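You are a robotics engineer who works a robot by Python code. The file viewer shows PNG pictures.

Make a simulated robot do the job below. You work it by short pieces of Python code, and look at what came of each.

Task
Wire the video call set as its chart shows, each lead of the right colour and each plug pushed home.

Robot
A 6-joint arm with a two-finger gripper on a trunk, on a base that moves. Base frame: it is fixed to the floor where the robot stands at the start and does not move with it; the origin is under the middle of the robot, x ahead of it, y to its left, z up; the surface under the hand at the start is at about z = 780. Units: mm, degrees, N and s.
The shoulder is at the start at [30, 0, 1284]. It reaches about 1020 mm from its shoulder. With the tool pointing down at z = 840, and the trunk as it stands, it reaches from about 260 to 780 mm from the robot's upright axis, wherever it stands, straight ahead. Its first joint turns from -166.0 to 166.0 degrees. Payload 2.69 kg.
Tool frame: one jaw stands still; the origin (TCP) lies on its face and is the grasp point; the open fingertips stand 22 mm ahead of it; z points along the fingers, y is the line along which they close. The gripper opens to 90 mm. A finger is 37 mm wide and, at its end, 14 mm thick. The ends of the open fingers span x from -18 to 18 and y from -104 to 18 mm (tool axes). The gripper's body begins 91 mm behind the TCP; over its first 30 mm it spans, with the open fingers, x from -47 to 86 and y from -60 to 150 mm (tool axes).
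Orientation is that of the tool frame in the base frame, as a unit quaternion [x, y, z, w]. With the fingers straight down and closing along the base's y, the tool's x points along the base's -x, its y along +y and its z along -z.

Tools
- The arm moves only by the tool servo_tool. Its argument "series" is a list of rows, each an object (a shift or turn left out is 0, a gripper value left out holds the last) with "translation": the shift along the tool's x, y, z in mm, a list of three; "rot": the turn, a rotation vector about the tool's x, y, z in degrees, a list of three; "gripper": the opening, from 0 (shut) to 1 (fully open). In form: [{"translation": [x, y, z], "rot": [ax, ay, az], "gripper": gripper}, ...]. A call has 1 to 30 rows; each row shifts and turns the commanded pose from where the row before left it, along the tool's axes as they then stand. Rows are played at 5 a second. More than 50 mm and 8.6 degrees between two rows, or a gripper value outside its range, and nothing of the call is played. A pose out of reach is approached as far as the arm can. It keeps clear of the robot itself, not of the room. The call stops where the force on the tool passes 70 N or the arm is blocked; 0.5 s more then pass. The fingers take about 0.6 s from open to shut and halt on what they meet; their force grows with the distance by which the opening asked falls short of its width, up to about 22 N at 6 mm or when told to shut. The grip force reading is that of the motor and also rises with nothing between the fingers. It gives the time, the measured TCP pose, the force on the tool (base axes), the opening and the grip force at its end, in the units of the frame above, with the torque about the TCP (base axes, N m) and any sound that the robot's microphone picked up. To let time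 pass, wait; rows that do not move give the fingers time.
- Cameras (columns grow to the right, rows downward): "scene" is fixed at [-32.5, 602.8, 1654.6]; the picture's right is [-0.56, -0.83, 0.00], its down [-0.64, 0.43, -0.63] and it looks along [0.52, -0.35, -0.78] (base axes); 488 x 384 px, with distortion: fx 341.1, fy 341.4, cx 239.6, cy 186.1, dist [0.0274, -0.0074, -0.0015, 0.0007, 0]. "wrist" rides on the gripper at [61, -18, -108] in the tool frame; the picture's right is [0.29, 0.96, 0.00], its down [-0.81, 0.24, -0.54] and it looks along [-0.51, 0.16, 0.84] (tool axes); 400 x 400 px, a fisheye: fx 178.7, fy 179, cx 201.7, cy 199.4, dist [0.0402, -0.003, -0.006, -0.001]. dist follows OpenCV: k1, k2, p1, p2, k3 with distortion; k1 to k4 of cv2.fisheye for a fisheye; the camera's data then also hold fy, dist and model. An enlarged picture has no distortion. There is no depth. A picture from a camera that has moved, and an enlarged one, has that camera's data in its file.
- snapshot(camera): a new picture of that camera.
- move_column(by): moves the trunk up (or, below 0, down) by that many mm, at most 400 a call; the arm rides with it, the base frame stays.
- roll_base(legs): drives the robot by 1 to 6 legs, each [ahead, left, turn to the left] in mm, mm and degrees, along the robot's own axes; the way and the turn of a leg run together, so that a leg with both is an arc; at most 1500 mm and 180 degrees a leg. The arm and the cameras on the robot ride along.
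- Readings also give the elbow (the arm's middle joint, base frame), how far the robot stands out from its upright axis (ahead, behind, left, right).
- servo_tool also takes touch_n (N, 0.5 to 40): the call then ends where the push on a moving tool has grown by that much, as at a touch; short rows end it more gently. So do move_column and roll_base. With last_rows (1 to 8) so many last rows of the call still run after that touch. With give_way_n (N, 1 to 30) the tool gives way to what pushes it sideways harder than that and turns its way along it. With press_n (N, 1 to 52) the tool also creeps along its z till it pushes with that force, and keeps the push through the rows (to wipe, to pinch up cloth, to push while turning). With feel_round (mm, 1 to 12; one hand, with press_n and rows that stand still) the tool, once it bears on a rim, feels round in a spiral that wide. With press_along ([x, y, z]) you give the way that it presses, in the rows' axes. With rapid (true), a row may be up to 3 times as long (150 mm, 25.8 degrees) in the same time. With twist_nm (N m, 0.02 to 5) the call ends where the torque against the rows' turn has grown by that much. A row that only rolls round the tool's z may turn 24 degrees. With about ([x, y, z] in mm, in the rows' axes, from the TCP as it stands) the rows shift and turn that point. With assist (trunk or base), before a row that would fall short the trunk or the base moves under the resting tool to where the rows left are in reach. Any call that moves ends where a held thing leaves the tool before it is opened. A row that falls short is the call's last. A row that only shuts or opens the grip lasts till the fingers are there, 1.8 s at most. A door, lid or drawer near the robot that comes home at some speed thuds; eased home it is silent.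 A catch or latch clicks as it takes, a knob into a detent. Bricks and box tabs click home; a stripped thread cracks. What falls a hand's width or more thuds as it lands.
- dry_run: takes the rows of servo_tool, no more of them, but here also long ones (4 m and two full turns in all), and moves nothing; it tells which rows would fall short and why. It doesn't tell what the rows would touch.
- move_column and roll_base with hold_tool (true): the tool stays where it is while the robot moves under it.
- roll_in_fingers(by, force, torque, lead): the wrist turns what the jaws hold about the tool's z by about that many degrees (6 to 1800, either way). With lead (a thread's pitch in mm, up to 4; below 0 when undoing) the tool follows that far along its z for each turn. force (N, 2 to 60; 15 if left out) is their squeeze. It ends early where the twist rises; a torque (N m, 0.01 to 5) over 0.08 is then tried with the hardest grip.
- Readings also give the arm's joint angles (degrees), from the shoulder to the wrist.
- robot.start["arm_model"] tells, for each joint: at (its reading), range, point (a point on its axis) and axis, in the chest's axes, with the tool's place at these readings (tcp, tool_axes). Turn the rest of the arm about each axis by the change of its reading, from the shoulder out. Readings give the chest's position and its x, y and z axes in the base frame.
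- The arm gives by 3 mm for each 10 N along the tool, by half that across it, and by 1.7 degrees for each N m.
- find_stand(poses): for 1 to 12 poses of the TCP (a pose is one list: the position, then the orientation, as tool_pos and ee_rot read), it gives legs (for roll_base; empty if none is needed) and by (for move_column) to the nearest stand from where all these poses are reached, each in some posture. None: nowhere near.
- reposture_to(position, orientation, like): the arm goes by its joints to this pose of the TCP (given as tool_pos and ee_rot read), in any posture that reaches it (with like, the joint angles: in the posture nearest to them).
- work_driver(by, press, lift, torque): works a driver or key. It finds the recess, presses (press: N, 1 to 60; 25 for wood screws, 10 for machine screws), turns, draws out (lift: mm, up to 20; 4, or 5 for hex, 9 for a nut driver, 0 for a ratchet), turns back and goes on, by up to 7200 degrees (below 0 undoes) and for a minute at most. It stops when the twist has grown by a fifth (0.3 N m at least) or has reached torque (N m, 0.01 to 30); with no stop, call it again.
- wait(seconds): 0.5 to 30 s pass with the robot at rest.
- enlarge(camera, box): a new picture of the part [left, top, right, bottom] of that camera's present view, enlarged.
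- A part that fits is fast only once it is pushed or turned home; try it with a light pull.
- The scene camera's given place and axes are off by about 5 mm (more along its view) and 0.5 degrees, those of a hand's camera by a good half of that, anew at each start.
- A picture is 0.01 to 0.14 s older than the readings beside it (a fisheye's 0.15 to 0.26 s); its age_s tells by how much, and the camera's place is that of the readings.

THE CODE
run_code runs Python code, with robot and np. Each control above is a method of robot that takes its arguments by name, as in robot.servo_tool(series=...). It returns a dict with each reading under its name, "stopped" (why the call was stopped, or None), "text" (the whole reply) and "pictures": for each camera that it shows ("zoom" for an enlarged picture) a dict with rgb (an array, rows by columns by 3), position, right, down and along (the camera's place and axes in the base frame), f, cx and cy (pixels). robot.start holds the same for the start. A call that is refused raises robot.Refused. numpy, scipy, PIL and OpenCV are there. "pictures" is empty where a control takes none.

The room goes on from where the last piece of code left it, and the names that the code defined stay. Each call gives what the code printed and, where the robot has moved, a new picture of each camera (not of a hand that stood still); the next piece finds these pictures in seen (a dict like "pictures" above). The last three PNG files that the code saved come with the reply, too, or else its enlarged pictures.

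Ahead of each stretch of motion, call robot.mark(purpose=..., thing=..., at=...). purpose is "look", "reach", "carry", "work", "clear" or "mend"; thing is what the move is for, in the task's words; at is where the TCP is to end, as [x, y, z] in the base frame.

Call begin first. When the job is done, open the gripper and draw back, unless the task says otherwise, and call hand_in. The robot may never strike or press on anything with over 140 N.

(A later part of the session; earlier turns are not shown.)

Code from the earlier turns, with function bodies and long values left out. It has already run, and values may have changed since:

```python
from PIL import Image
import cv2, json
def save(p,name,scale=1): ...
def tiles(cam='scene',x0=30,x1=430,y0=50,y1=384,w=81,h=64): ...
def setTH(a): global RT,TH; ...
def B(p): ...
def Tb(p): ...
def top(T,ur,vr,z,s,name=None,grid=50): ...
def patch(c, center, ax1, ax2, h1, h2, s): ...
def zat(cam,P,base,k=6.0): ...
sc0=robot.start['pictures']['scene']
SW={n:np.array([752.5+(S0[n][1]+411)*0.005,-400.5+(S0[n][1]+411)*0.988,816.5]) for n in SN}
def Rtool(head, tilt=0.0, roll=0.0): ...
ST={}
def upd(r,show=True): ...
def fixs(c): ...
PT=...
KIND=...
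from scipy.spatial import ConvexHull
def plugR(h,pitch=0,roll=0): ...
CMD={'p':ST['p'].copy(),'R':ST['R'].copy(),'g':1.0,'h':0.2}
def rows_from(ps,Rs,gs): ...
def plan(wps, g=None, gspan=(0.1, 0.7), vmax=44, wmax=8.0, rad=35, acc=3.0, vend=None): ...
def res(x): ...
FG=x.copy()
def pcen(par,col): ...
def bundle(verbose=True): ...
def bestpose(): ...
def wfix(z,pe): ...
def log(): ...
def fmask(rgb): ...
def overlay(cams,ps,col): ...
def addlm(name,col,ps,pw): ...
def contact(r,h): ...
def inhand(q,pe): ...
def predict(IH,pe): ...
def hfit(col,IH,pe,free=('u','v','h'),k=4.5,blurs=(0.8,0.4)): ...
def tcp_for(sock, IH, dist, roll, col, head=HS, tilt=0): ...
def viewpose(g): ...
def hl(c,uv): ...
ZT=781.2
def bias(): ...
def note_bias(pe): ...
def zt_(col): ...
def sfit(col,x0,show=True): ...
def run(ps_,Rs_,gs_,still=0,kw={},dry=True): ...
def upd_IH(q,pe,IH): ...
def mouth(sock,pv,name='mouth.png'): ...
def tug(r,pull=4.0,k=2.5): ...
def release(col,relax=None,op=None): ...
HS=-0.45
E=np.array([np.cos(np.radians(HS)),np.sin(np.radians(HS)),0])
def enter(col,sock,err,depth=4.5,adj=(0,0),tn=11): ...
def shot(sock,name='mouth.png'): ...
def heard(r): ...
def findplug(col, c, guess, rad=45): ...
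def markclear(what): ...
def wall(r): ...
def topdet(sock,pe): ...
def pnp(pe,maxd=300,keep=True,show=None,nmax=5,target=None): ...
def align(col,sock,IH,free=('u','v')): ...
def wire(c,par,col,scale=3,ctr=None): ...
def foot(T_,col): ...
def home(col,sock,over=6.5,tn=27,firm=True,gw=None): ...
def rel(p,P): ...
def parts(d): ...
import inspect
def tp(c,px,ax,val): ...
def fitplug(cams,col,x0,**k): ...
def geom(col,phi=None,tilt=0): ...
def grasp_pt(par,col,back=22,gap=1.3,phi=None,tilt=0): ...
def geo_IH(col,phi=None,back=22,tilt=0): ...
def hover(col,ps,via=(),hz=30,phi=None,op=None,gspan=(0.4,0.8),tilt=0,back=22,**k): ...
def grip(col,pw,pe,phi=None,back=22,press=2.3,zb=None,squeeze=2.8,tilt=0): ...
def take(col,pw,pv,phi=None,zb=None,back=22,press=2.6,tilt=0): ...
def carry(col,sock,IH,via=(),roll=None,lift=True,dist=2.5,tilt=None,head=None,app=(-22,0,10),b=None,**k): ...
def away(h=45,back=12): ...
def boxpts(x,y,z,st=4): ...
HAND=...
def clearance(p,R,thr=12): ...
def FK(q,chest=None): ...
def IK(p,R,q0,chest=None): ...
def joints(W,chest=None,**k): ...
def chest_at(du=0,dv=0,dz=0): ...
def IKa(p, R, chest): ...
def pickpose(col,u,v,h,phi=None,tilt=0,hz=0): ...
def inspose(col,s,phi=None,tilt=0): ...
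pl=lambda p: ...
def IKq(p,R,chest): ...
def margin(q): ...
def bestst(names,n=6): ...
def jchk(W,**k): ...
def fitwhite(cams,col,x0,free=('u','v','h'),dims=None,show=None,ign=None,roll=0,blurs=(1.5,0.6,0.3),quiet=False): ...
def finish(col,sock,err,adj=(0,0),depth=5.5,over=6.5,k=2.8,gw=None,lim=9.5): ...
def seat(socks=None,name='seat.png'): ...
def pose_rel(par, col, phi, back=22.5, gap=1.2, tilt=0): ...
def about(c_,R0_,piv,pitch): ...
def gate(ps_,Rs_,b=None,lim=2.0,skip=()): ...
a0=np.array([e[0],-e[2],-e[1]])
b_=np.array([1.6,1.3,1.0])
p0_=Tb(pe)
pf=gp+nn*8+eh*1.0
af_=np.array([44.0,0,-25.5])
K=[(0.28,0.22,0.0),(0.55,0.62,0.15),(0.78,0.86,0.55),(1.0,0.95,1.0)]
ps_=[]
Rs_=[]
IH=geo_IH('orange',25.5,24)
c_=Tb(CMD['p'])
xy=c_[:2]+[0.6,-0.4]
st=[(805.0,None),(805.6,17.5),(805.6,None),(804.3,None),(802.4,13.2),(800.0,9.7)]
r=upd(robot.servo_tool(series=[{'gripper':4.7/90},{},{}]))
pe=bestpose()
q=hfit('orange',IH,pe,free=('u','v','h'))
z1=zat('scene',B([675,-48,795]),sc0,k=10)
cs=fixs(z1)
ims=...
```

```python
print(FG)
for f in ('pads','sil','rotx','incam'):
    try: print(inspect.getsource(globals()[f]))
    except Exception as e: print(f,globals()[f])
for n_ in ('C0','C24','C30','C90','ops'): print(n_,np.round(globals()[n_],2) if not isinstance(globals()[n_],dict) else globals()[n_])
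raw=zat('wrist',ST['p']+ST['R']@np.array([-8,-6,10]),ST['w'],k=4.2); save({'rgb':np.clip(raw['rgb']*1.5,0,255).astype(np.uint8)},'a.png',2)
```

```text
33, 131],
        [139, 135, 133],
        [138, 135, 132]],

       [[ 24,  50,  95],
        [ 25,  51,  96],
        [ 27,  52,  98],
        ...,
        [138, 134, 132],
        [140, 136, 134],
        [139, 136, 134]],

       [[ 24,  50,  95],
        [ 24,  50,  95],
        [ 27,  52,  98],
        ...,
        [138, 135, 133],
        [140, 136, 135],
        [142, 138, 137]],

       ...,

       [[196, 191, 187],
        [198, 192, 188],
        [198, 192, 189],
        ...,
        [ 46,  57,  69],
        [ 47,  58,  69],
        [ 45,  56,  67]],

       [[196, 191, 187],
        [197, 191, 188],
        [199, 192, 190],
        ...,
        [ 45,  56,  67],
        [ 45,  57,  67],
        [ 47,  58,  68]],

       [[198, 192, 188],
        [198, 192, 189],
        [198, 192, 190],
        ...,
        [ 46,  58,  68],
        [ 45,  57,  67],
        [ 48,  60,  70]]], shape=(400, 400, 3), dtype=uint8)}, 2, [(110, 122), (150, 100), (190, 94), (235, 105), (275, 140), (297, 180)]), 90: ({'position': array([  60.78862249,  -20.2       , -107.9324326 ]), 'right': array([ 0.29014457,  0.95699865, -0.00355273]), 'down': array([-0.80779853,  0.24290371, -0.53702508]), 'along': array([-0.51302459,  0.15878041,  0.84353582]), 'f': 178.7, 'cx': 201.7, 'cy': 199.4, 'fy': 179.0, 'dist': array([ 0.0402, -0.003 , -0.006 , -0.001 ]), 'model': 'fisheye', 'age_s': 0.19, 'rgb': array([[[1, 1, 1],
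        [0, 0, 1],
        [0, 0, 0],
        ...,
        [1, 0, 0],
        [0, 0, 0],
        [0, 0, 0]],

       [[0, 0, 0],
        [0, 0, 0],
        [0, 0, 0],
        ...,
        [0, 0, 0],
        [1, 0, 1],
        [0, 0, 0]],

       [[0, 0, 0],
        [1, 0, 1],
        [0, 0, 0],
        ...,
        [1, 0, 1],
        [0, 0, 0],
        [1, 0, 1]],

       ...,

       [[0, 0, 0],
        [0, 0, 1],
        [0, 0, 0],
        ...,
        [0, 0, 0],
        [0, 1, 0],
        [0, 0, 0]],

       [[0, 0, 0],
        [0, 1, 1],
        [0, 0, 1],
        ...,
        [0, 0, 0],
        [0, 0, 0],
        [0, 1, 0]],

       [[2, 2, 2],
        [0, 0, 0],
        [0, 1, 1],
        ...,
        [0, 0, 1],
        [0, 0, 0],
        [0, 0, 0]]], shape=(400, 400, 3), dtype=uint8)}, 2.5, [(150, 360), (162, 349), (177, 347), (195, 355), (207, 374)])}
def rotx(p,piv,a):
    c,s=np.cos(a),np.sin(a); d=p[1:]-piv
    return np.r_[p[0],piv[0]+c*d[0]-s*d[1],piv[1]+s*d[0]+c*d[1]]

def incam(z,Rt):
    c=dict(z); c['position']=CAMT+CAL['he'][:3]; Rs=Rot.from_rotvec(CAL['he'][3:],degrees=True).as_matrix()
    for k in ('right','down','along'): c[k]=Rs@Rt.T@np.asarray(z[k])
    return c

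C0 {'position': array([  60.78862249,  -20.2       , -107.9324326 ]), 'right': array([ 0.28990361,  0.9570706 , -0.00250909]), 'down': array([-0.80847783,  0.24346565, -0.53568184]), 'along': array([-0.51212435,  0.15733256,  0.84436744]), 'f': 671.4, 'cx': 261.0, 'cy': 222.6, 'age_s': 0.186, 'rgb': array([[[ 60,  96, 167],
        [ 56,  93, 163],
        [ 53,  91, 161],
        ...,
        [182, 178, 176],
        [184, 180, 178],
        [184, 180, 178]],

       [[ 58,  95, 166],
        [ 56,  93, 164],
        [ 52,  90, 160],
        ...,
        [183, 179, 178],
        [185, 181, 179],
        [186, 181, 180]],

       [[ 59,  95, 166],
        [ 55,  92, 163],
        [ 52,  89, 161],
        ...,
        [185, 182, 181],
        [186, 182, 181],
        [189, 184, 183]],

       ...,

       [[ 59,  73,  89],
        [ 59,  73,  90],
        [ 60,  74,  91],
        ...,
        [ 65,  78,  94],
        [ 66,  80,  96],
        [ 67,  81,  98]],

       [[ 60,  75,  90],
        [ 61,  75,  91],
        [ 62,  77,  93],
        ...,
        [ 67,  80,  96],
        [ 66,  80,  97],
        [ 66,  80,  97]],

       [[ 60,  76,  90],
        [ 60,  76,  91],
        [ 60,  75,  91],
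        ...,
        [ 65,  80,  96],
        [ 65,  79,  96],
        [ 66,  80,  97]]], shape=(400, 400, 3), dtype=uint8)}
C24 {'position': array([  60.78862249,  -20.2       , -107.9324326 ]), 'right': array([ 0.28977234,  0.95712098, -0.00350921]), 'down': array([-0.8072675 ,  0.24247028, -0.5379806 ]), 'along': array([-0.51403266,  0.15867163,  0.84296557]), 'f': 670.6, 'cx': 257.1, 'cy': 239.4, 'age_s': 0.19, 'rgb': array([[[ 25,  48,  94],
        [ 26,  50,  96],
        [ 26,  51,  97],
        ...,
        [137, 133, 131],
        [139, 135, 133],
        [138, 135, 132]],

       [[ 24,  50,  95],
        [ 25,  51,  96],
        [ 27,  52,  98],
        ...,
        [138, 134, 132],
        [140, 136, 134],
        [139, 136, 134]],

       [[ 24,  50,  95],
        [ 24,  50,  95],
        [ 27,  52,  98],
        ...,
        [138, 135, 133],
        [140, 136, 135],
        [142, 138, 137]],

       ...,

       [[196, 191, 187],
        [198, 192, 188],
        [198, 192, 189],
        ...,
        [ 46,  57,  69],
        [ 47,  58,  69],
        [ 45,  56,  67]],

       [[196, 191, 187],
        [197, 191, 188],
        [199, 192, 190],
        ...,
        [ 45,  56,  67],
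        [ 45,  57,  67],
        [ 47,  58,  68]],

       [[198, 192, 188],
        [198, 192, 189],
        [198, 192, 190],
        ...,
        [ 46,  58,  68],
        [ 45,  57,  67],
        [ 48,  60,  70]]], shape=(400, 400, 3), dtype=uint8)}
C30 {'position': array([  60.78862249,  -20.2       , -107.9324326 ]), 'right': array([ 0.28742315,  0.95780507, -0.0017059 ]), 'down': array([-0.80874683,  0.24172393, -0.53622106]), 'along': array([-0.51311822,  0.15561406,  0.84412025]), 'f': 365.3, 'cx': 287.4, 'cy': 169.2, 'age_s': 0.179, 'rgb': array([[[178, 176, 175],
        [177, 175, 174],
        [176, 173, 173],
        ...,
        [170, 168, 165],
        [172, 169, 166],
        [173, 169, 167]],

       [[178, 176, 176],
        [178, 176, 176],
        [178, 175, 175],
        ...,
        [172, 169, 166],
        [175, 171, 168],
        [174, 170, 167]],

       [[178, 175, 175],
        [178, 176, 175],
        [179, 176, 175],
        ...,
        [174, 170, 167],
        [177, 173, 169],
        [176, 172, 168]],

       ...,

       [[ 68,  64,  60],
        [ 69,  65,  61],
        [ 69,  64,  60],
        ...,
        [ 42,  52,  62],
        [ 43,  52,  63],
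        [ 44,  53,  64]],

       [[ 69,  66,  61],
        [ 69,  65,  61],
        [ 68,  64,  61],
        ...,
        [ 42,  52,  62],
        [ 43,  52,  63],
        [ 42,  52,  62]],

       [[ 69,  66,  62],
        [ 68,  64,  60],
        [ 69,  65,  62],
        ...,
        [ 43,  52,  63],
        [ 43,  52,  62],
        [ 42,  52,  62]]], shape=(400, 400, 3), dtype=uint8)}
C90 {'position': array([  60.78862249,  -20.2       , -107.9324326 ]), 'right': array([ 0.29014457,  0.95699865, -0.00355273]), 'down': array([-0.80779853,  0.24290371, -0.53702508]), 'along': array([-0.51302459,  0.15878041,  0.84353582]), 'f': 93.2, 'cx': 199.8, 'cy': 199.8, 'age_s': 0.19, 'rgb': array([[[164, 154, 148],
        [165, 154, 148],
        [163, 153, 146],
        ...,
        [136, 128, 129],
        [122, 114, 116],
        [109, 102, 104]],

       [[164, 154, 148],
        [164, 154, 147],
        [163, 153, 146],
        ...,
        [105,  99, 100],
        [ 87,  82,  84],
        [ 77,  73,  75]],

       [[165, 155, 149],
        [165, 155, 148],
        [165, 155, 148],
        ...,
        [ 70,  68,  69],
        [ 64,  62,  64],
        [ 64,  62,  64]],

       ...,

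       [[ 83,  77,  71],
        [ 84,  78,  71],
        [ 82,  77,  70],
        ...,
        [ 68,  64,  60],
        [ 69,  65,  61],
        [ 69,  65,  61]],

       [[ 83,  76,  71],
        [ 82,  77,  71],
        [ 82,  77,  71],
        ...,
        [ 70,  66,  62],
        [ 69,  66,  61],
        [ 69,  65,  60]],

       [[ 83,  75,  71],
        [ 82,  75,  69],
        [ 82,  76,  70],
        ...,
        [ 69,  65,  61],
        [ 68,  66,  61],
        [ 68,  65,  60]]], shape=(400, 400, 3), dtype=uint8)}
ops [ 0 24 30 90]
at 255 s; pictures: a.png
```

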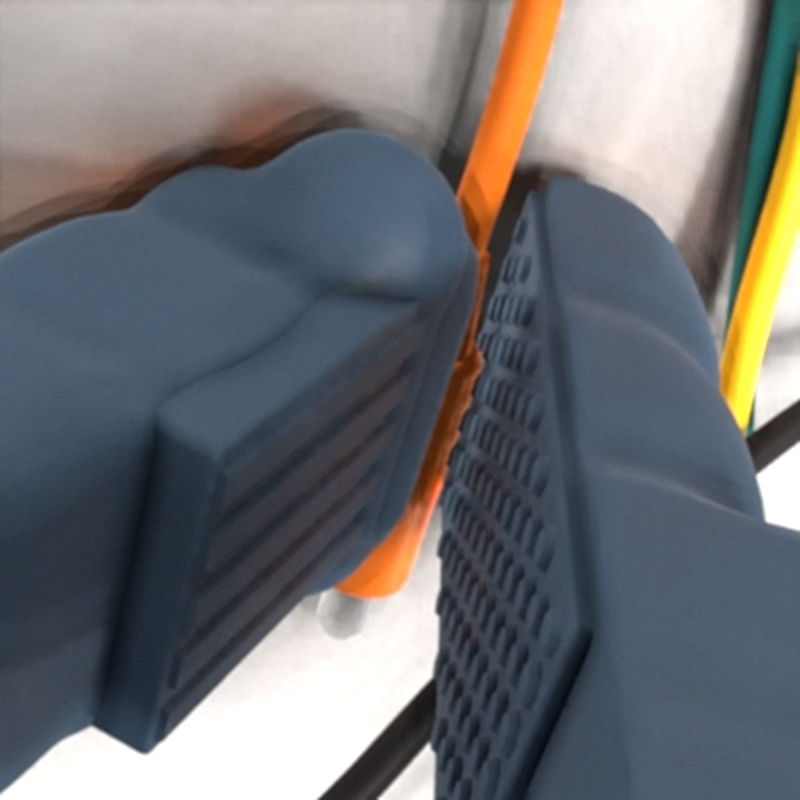

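```python
def occl(rgb):
    f=cv2.GaussianBlur(rgb.astype(np.float32),(0,0),1.0); dark=((f.max(2)<70)&(f.max(2)-f.min(2)<16)).astype(np.uint8)
    return fmask(rgb)|(cv2.dilate(cv2.morphologyEx(dark,cv2.MORPH_OPEN,np.ones((5,5),np.uint8)),np.ones((7,7),np.uint8))>0)
def two(col,IH,pe,free=('u','v','z'),name='fit.png'):
    p=predict(IH,pe); cw=wfix(zat('wrist',pcen(p,col),ST['w'],k=4.5),pe); cs=fixs(zat('scene',pcen(p,col),sc0,k=10))
    q=fitplug([cw,cs],col,[p['u'],p['v'],p['z'],p['h'],p['pitch']],roll=p['roll'],show=True,free=free,ign=[fmask(cw['rgb']),occl(cs['rgb'])],blurs=(0.8,0.4))
    print('  predicted',{k_:round(float(v),2) for k_,v in p.items()},'\n  in tool',(ST['R'].T@(B([q['u'],q['v'],q['z']])-pe)).round(1))
    Image.fromarray(np.clip(q['im']*1.2,0,255).astype(np.uint8)).resize((1350,675),Image.LANCZOS).save(name); return q
IH=(np.array([-27.0,-4.8,12.5]),IH[1]); pv=pnp(pe,keep=False); print(Tb(pe).round(1),Tb(pv).round(1))
q=two('orange',IH,pe)
```

```text
no sockets
[661.5 -58.6 798.8] [661.5 -58.6 798.8]
orange {'u': 679.06, 'v': -36.43, 'z': 789.02, 'rms': 0.27}
  predicted {'u': 680.21, 'v': -39.1, 'z': 785.44, 'h': 44.06, 'pitch': -0.03, 'roll': 0.06} 
  in tool [-28.   -0.8  10.4]
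at 255 s; pictures: fit.png
```

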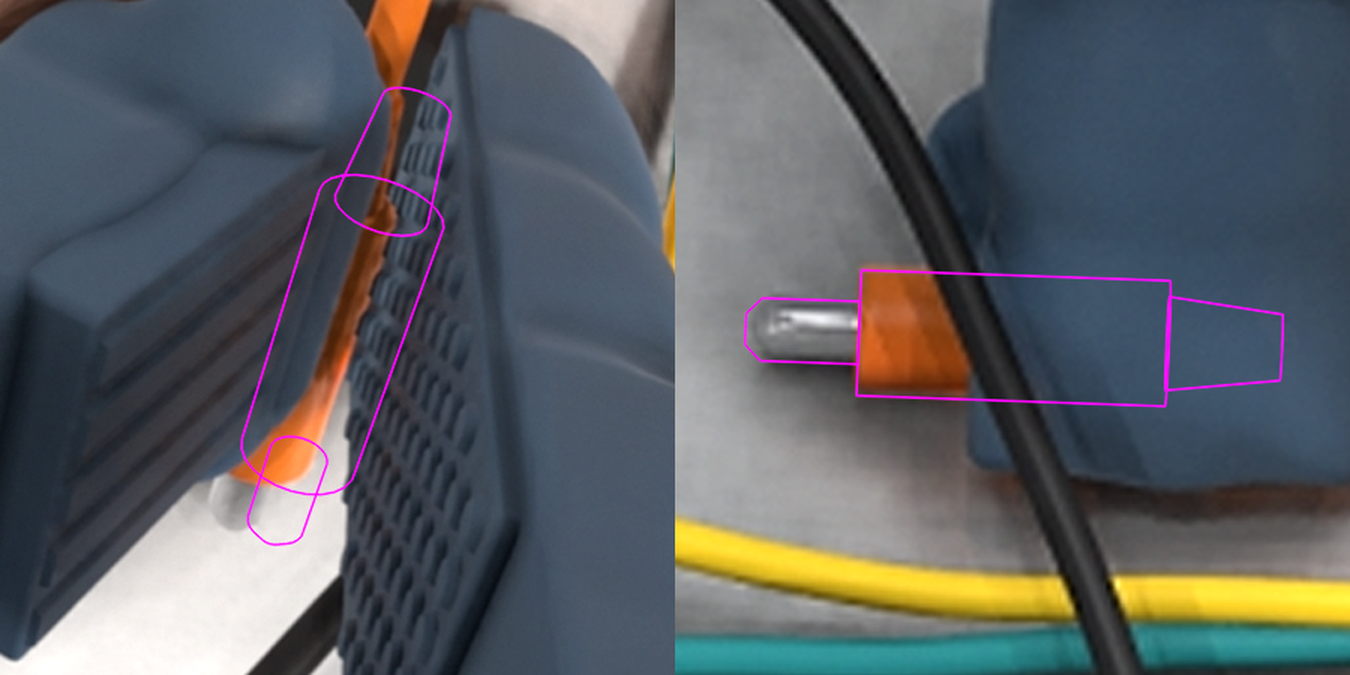

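```python
IH=(np.array([-27.8,-4.8,12.3]),geo_IH('orange',25.5,24)[1])
def go(wps,g=None,dry=True,still=0,kw={},lim=2.0,**k):
    ps,Rs,gs,Q=plan(wps,g,**k); gate(ps,Rs,lim=lim); rows=rows_from(ps,Rs,gs)+[{} for _ in range(still)]
    if dry and len(rows)<=30:
        t=robot.dry_run(series=rows)['text']
        if 'every row is in reach' not in t: raise RuntimeError('DRY: '+t)
    for i in range(0,len(rows),30):
        r=robot.servo_tool(series=rows[i:i+30],**kw)
        if r['stopped']: break
    upd(r)
    if g is not None: CMD['g']=g
    if r['stopped']: CMD['p']=ST['p'].copy(); raise RuntimeError('stopped: '+str(r['stopped']))
    else: CMD.update(p=ps[-1],R=Rs[-1],h=Q[-1][3],tilt=Q[-1][4],roll=Q[-1][5])
    return r
pre=tcp_for('S_DC',IH,4,-25.5,'orange'); robot.mark(purpose='carry',thing='orange plug to SCREEN DC',at=[float(x) for x in B(pre)])
c_=Tb(CMD['p']); e44=np.array([np.cos(np.radians(44)),np.sin(np.radians(44)),0])
via=[(c_+[0,0,3.5]-e44*5,44,0,-25.5),(c_+[0,0,7]-e44*27,38,0,-25.5),(np.array([655,-88,830]),12,0,-25.5)]
r=carry('orange','S_DC',IH,via=via,lift=False,b=(2.4,0.4,1.3),dist=4,app=(-20,-2,4),vmax=22,wmax=7,rad=16)
pe=bestpose(); pv=pnp(pe,target='S_DC'); print(Tb(pv).round(1))
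raw=zat('wrist',pcen(predict(IH,pv),'orange'),ST['w'],k=4.5); cw=wfix(raw,pv); p=predict(IH,pv)
im=overlay([cw],[q_@plugR(p['h'],p['pitch']).T+B([p['u'],p['v'],p['z']]) for q_ in parts(PT['dc'])],'orange'); print(p, SW['S_DC'])
Image.fromarray(np.hstack([np.clip(im*1.3,0,255).astype(np.uint8),mouth('S_DC',pv)])).resize((1350,675),Image.LANCZOS).save('align.png')
z1=zat('scene',B(SW['S_DC']+[-25,0,0]),sc0,k=10); save(z1,'a.png',1.8)
```

```text
t=258.1 tcp(T) [712.5 -82.7 829.2] yaw/pitch/roll [-0.18 -0.06 25.48] F(T) [-0.4 -0.1 -0.1] M [-0.   -0.02  0.04] w 3.5 gf 10.9 stop None
  pnp ['H_DC', 'S_DC'] shift [-0.45 -0.34  0.16] rot [-0.02  0.01  0.06] cost 0.9
[712.6 -83.8 828.6]
{'u': np.float64(740.3690945655343), 'v': np.float64(-82.89850842893406), 'z': np.float64(815.4375757040033), 'h': np.float64(-0.18150183379682644), 'pitch': np.float64(-0.056338830201366936), 'roll': np.float64(0.2770216092842098)} [754.53619675 -82.73073243 815.99824803]
at 258 s; pictures: scene, wrist, align.png, a.png
```

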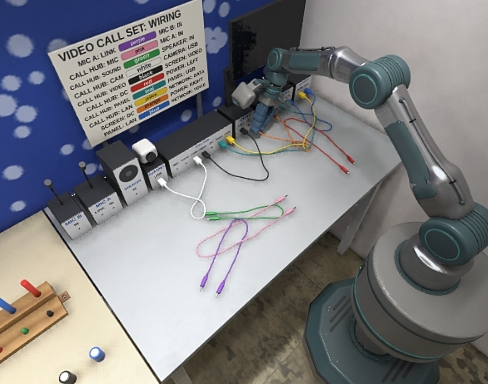

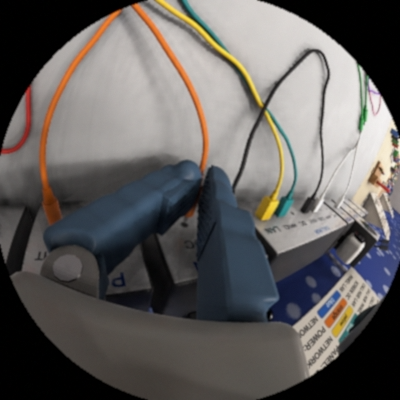

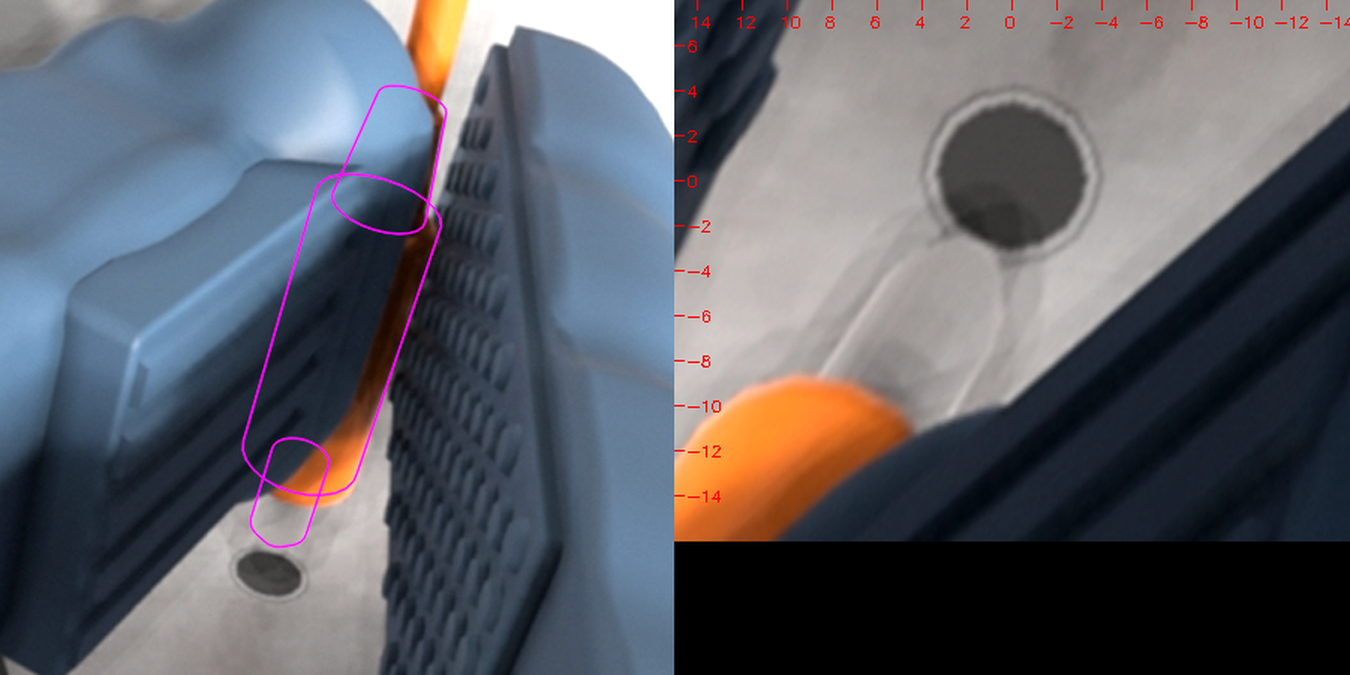

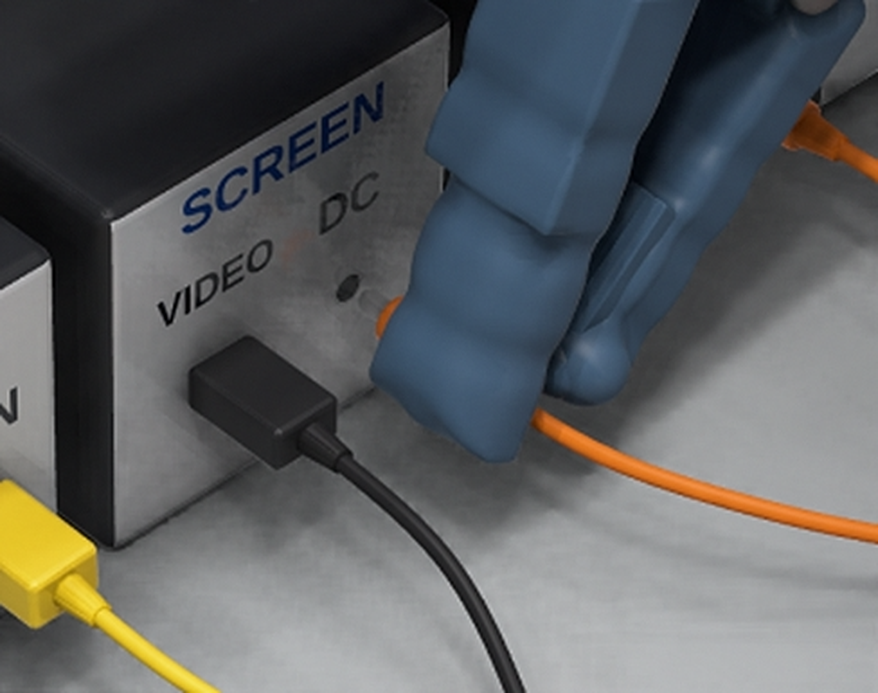

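```python
def rect(c,sock,s=22,hw=13,gain=(2,99.5),model=None):
    im,P=patch(c,B(SW[sock]+[0,0,-5]),B([0,-1,0]),[0,0,1.],hw,hw-1,s); g=im.astype(float); lo,hi=np.percentile(g,gain[0]),np.percentile(g,gain[1])
    im=np.clip((g-lo)*255/(hi-lo),0,255).astype(np.uint8); im=np.ascontiguousarray(im); px=lambda v_,z_:((hw-v_)*s,(hw-1-5-z_)*s)
    for k in range(-12,13,2): cv2.line(im,(px(k,0)[0],0),(px(k,0)[0],8),(255,0,0),1); cv2.putText(im,str(k),(px(k,0)[0]-7,22),0,0.4,(255,0,0),1)
    for k in range(-16,7,2): cv2.line(im,(0,px(0,k)[1]),(8,px(0,k)[1]),(255,0,0),1); cv2.putText(im,str(k),(10,px(0,k)[1]+4),0,0.4,(255,0,0),1)
    cv2.drawMarker(im,px(0,0),(255,0,0),0,10,1)
    if model is not None:
        o=Tb(c['position'])-SW[sock]
        for Q in model:
            Q=Q-SW[sock]; F=o+(Q-o)*(o[0]/(o[0]-Q[:,0]))[:,None]; uv=np.stack(px(F[:,1],F[:,2]),1); uv=uv[ConvexHull(uv).vertices]
            cv2.polylines(im,[np.round(uv*16).astype(np.int32)],True,(0,255,255),1,cv2.LINE_AA,4)
    return im
def pair(sock,pv,col=None,off=None,h=HS,pitch=0,name='align.png'):
    cw=wfix(zat('wrist',B(SW[sock]+[-5,0,0]),ST['w'],k=8),pv); cs=fixs(zat('scene',B(SW[sock]+[-5,0,0]),sc0,k=14)); model=None
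    if off is not None:
        d=PT[KIND[col]]; Rp=RT.T@plugR(h,pitch); o=SW[sock]+np.array(off)-Rp@np.array([d['tl'],0,0]); ps_=parts(d); model=[ps_[3]@Rp.T+o,ps_[0]@Rp.T+o]
    for c in (cw,cs):
        o=Tb(c['position'])-SW[sock]; print('  slope per mm of distance',(o[1:]/o[0]).round(2))
    Image.fromarray(np.vstack([np.hstack([rect(cw,sock),rect(cs,sock)]),np.hstack([rect(cw,sock,model=model),rect(cs,sock,model=model)])]) if model else np.hstack([rect(cw,sock),rect(cs,sock)])).save(name)
    return cw,cs
cw,cs=pair('S_DC',pv,'orange',off=(-3.4,0.3,-0.3))
```

```text
slope per mm of distance [ 0.63 -0.99]
  slope per mm of distance [-0.99 -1.21]
at 258 s; pictures: align.png
```

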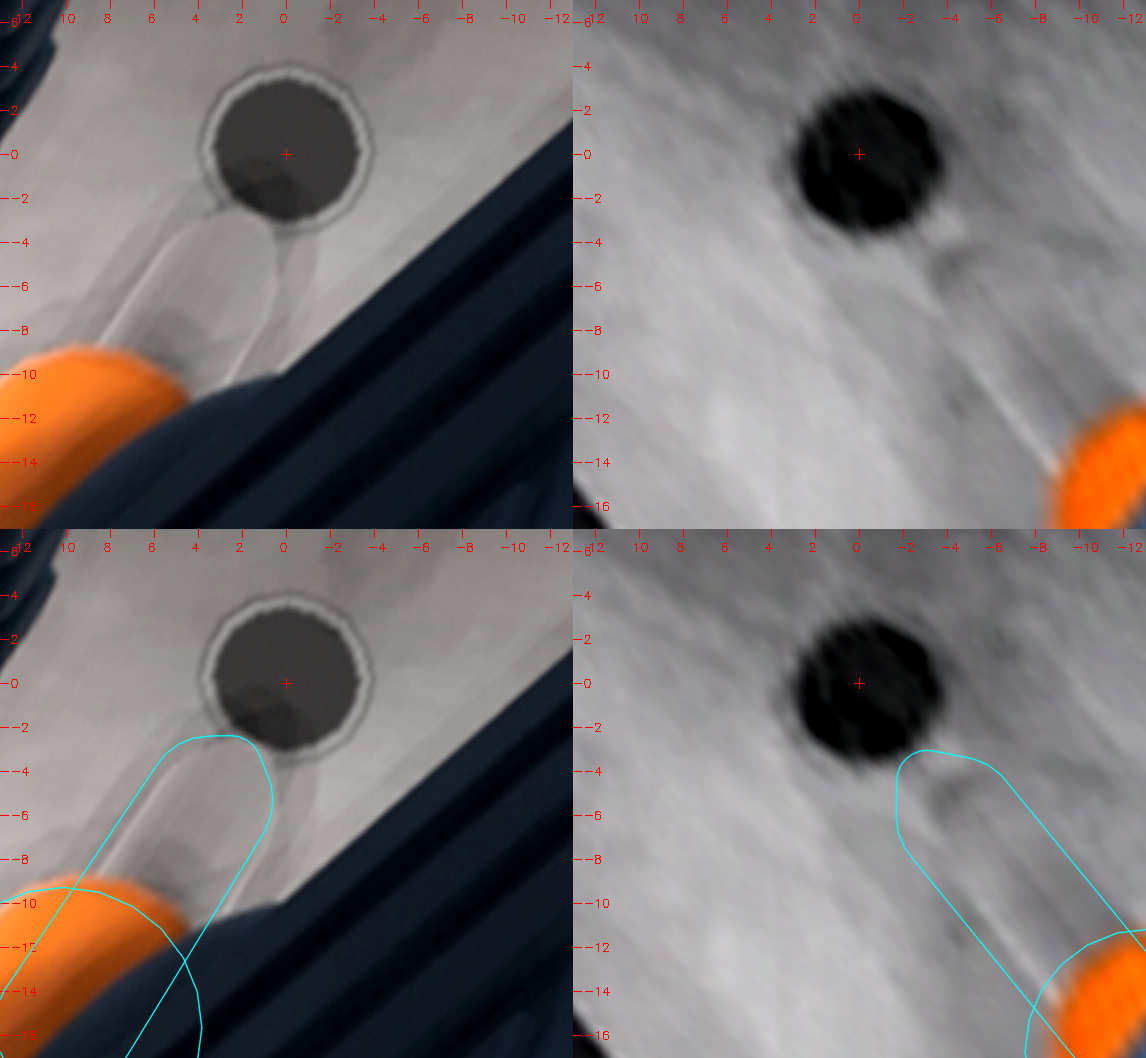

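```python
err=np.array([3.4,0.15,0.35]); robot.mark(purpose='work',thing='orange plug into SCREEN DC',at=[float(x) for x in B(Tb(CMD['p'])+E*13.4)])
r=enter('orange','S_DC',err,depth=6)
shot('S_DC'); F=Tb(r['mean force'])
```

```text
t=259.6 tcp(T) [718.3 -83.3 830.5] yaw/pitch/roll [-0.18 -0.06 25.48] F(T) [-0.4 -0.   0.7] M [-0.01  0.02  0.05] w 5.1 gf 0.0 stop stopped in row 4: the held thing left the tool; the commanded pose is now the measured one
!! STOPPED
  cmd [720.7 -82.2 832. ] read [718.3 -83.3 830.5] cam [718.4 -83.4 828.6]
Traceback (most recent call last):
  File "code154", line 3, in <module>
    shot('S_DC'); F=Tb(r['mean force'])
                       ~^^^^^^^^^^^^^^
KeyError: 'mean force'
at 260 s; pictures: scene, wrist, mouth.png
```

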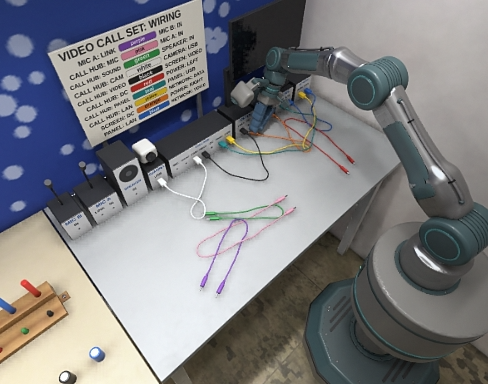

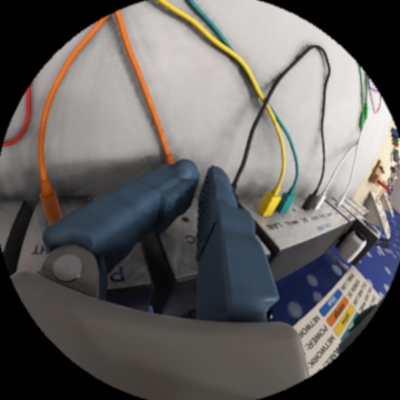

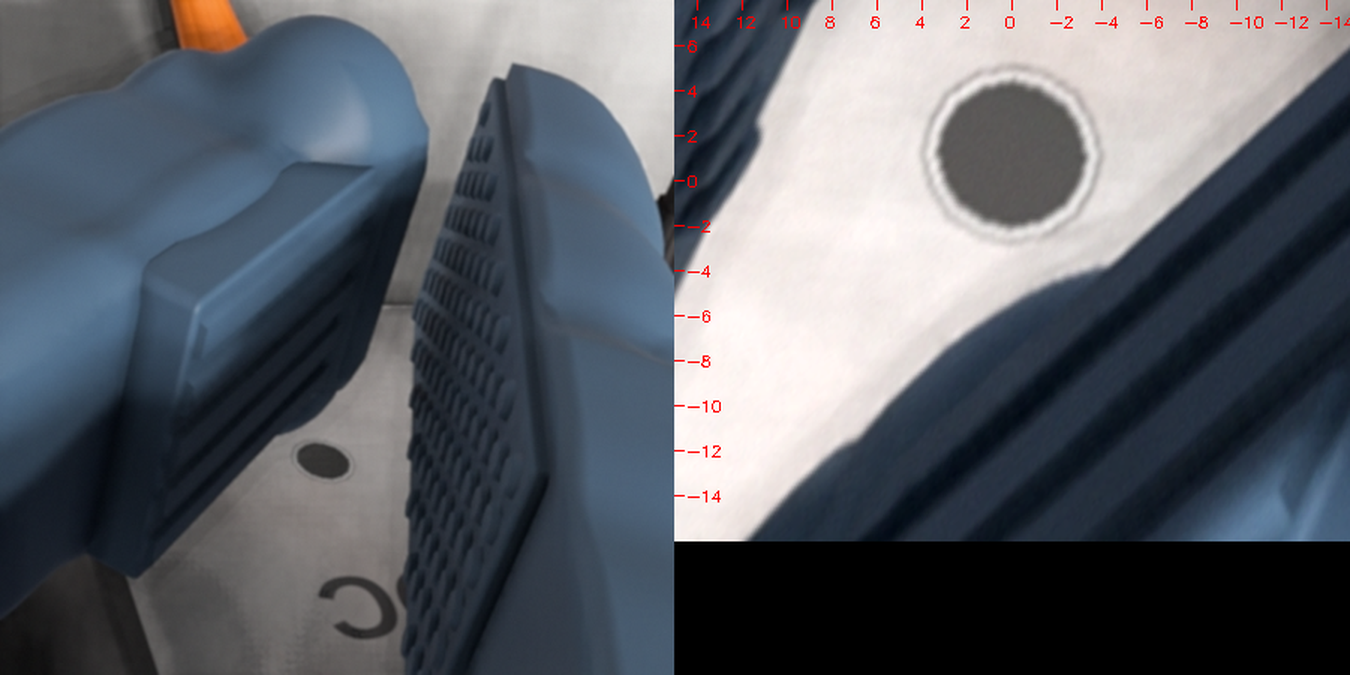

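```python
T3=tiles('scene',200,370,100,200); top([fixs(t) for t in T3],(560,780),(-240,60),786,4,'top.png',grid=20)
z1=zat('scene',B([715,-100,790]),sc0,k=8); save(z1,'a.png',1.8)
raw=zat('wrist',B([700,-105,786]),ST['w'],k=3); save(raw,'b.png',1.8)
```

```text
at 260 s; pictures: top.png, a.png, b.png
```

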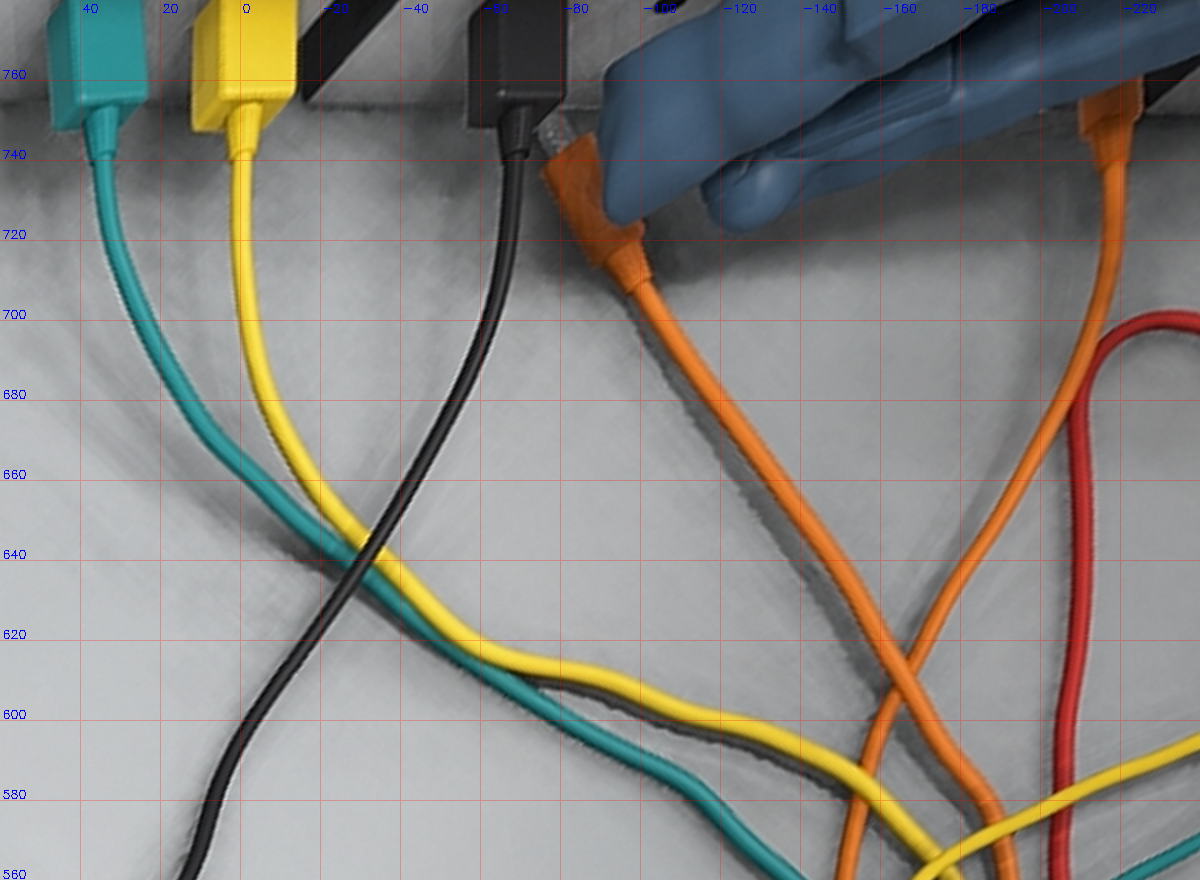

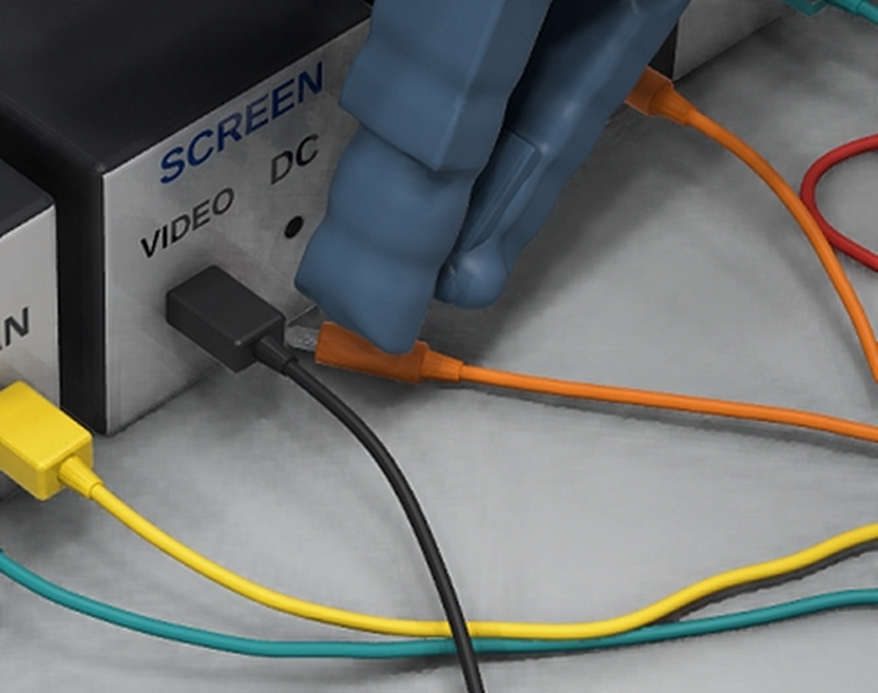

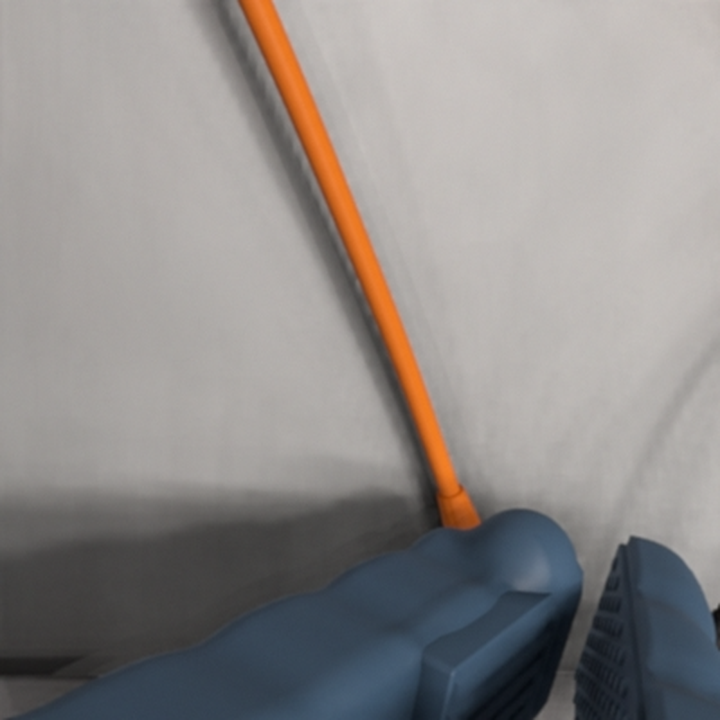

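```python
cs=fixs(z1); ps=fitplug([cs],'orange',[741,-81,zt_('orange'),27],show=True,ign=[occl(cs['rgb'])]); save({'rgb':ps['im']},'fit.png',1.2)
e_=np.array([np.cos(np.radians(ps['h'])),np.sin(np.radians(ps['h'])),0]); n_=np.array([-e_[1],e_[0],0]); bb=np.array([2.4,0.6,1.2])
pin=np.array([ps['u'],ps['v'],ZT+11+22])-e_*22-n_*6.5+bb; h_=ps['h']
robot.mark(purpose='mend',thing='dropped orange plug, slide it back from the box',at=[float(x) for x in B(pin-e_*55)])
print(clearance(pin-bb,Rtool(h_,0,0),15))
r=go([(pin+[-3,0,13],h_*0.8,0,-4),(pin+[0,0,2.5],h_,0,0)],vmax=14,rad=8)
r=run([B(pin+[0,0,0.5]),B(pin+[0,0,-1.5])],[CMD['R']]*2,[None]*2,still=2,dry=False,kw=dict(touch_n=9)); contact(r,h_)
z1=zat('scene',B([715,-100,790]),sc0,k=8); save(z1,'a.png',1.8)
```

```text
orange {'u': 741.03, 'v': -80.42, 'h': 27.69, 'rms': 0.02}
[('fixed', 'table', 11.0), ('fixed', 'row1', 13.1)]
t=261.6 tcp(T) [ 718.7 -101.9  819.4] yaw/pitch/roll [26.64 -1.86 -0.59] F(T) [-15.4  -9.3   5.4] M [ 0.24 -1.02 -0.86] w 5.1 gf 0.4 stop None
t=262.5 tcp(T) [ 719.9 -100.2  818.1] yaw/pitch/roll [26.44 -1.9  -1.2 ] F(T) [-19.2  -7.8  11.8] M [ 0.   -1.37 -0.91] w 5.1 gf 0.0 stop None
  F fwd/left/up [-19.3   2.   11.5] contact fwd 140.7 left -58.8
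at 263 s; pictures: scene, wrist, fit.png, a.png
```

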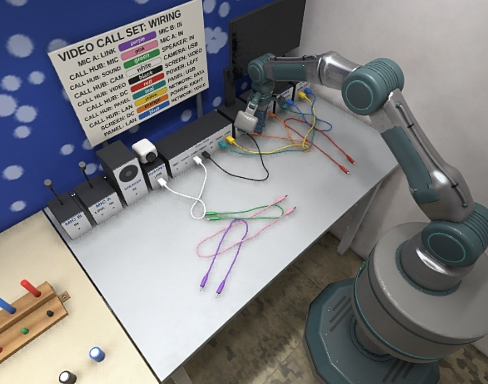

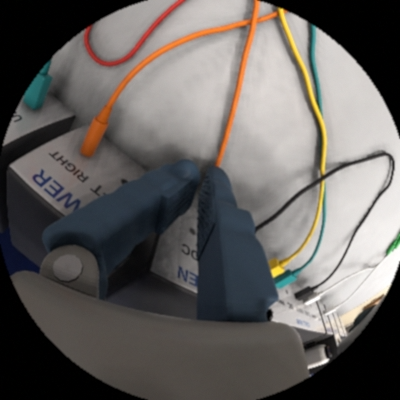

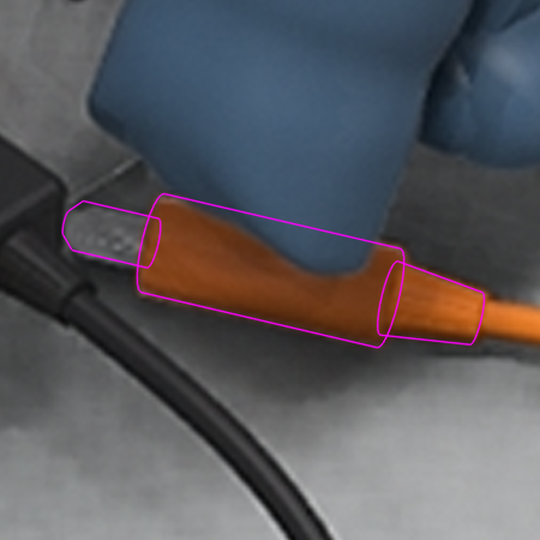

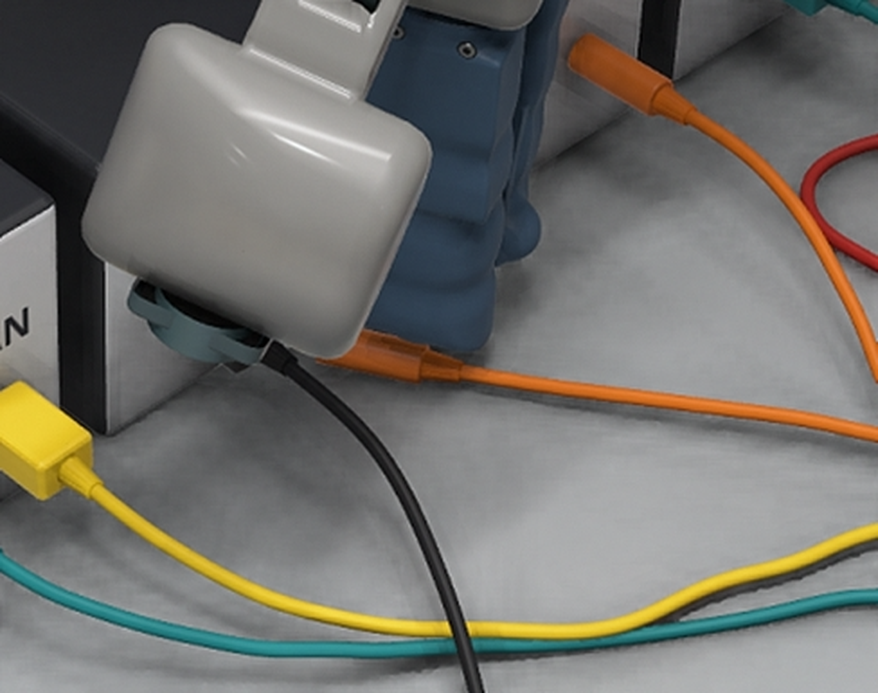

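```python
def movpts(w):
    out=[]
    for z_ in np.arange(-91,13,4):
        t=np.clip((4-z_)/80,0,1); yo=(1-t)*(-w-17-(4 if z_<-4 else 0))+t*-62; yi=(1-t)*-w+t*-34
        for y_ in np.linspace(yo,yi,7):
            for x_ in (-18.5,-9,0,9,18.5): out.append((x_,y_,z_))
    return np.array(out)
HAND['moving']=movpts(8)
def gate(ps_,Rs_,b=None,lim=2.0,skip=()):
    b=bias() if b is None else b; worst=[]
    for i,(p,R) in enumerate(zip(ps_,Rs_)):
        worst+=[(i+1,)+x for x in clearance(Tb(p)-b,R,lim) if not (x[0] in('fixed','moving') and (x[1]=='table' or x[2]>-1.5)) and (x[0],x[1]) not in skip]
    if worst: raise RuntimeError('too close: %s'%worst[:8])
pe=bestpose(); print('now',clearance(Tb(pe),ST['R'],10))
n8=np.array([-np.sin(np.radians(8)),np.cos(np.radians(8)),0])
pin=np.array([ps['u'],ps['v'],ZT+11+22])-e_*24-n8*6.5+bb; print(pin,Tb(CMD['p']),clearance(pin-bb,Rtool(8,0,0),15))
ps_=[B(pin+[-3,-1,5]),B(pin+[-1.5,0,5]),B(pin+[0,0,3]),B(pin+[0,0,0.6]),B(pin+[0,0,-1.5])]; Rs_=[Rtool(20,0,0),Rtool(13,0,0)]+[Rtool(8,0,0)]*3
for p_,R_ in zip(ps_,Rs_): print(clearance(Tb(p_)-bb,R_,8))
r=run(ps_,Rs_,[None]*5,still=2,dry=False); CMD.update(h=8,tilt=0,roll=0); contact(r,8)
z1=zat('scene',B([715,-100,790]),sc0,k=8); save(z1,'a.png',1.8)
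```

```text
now [('moving', 'row1', -3.7)]
[723.08309356 -97.40858737 815.4       ] [726.9702588  -95.79768627 813.9       ] [('fixed', 'table', 11.0), ('moving', 'row1', 7.7)]
[('moving', 'row1', 1.4)]
[('moving', 'row1', 5.2)]
[('moving', 'row1', 7.9)]
[('moving', 'row1', 7.7)]
[('moving', 'row1', 7.6)]
t=264.4 tcp(T) [720.5 -97.5 813.3] yaw/pitch/roll [ 8.5  -0.11 -0.02] F(T) [ 0.7 -0.2  0.4] M [-0.03  0.02  0.  ] w 5.1 gf 0.1 stop None
  F fwd/left/up [ 0.1 -0.1  0.9] contact fwd -33.8 left -24.1
at 264 s; pictures: scene, wrist, a.png
```

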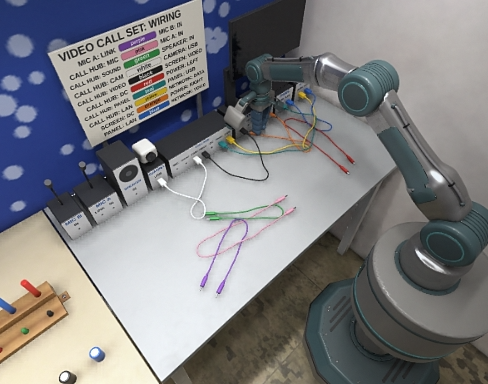

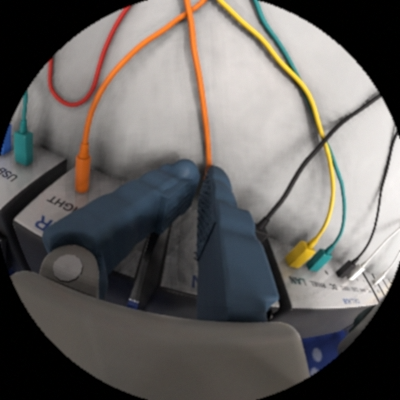

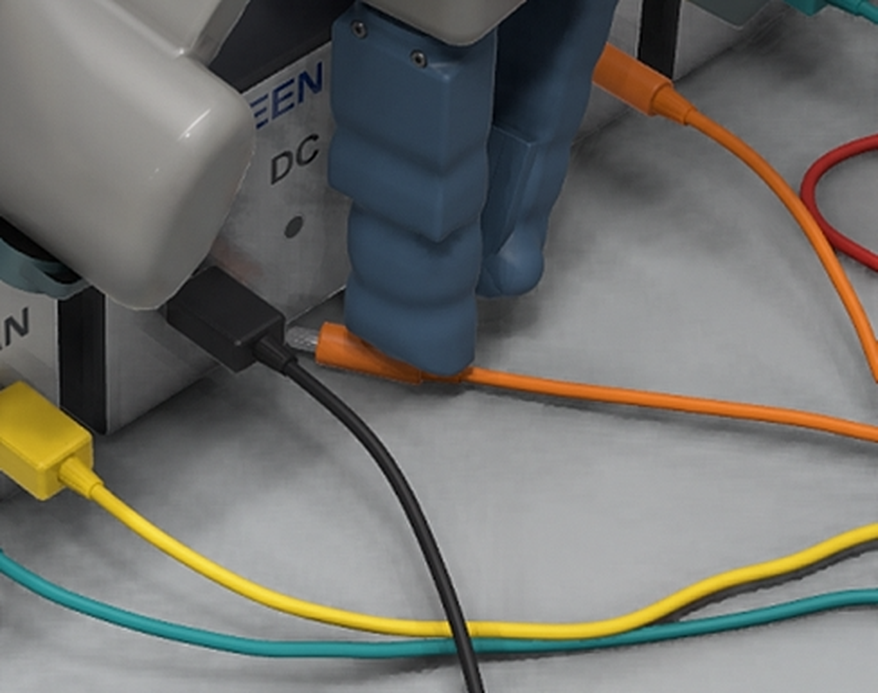

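```python
c_=Tb(CMD['p'])
r=run([B(c_+[-0.3,2,1.2]),B(c_+[-0.6,4.2,1.0]),B(c_+[-0.6,4.2,-0.4]),B(c_+[-0.6,4.2,-1.4])],[CMD['R']]*4,[None]*4,still=2,dry=False,kw=dict(touch_n=7)); contact(r,8)
z1=zat('scene',B([715,-100,790]),sc0,k=8); save(z1,'a.png',1.8)
```

```text
t=265.8 tcp(T) [719.  -94.6 813.4] yaw/pitch/roll [ 8.5  -0.23 -0.03] F(T) [-0.2 -0.3  4.9] M [ 0.04 -0.02 -0.03] w 5.1 gf 0.1 stop None
  F fwd/left/up [-0.1  0.1  3.5] contact fwd 6.6 left 9.6
at 266 s; pictures: scene, wrist, a.png
```

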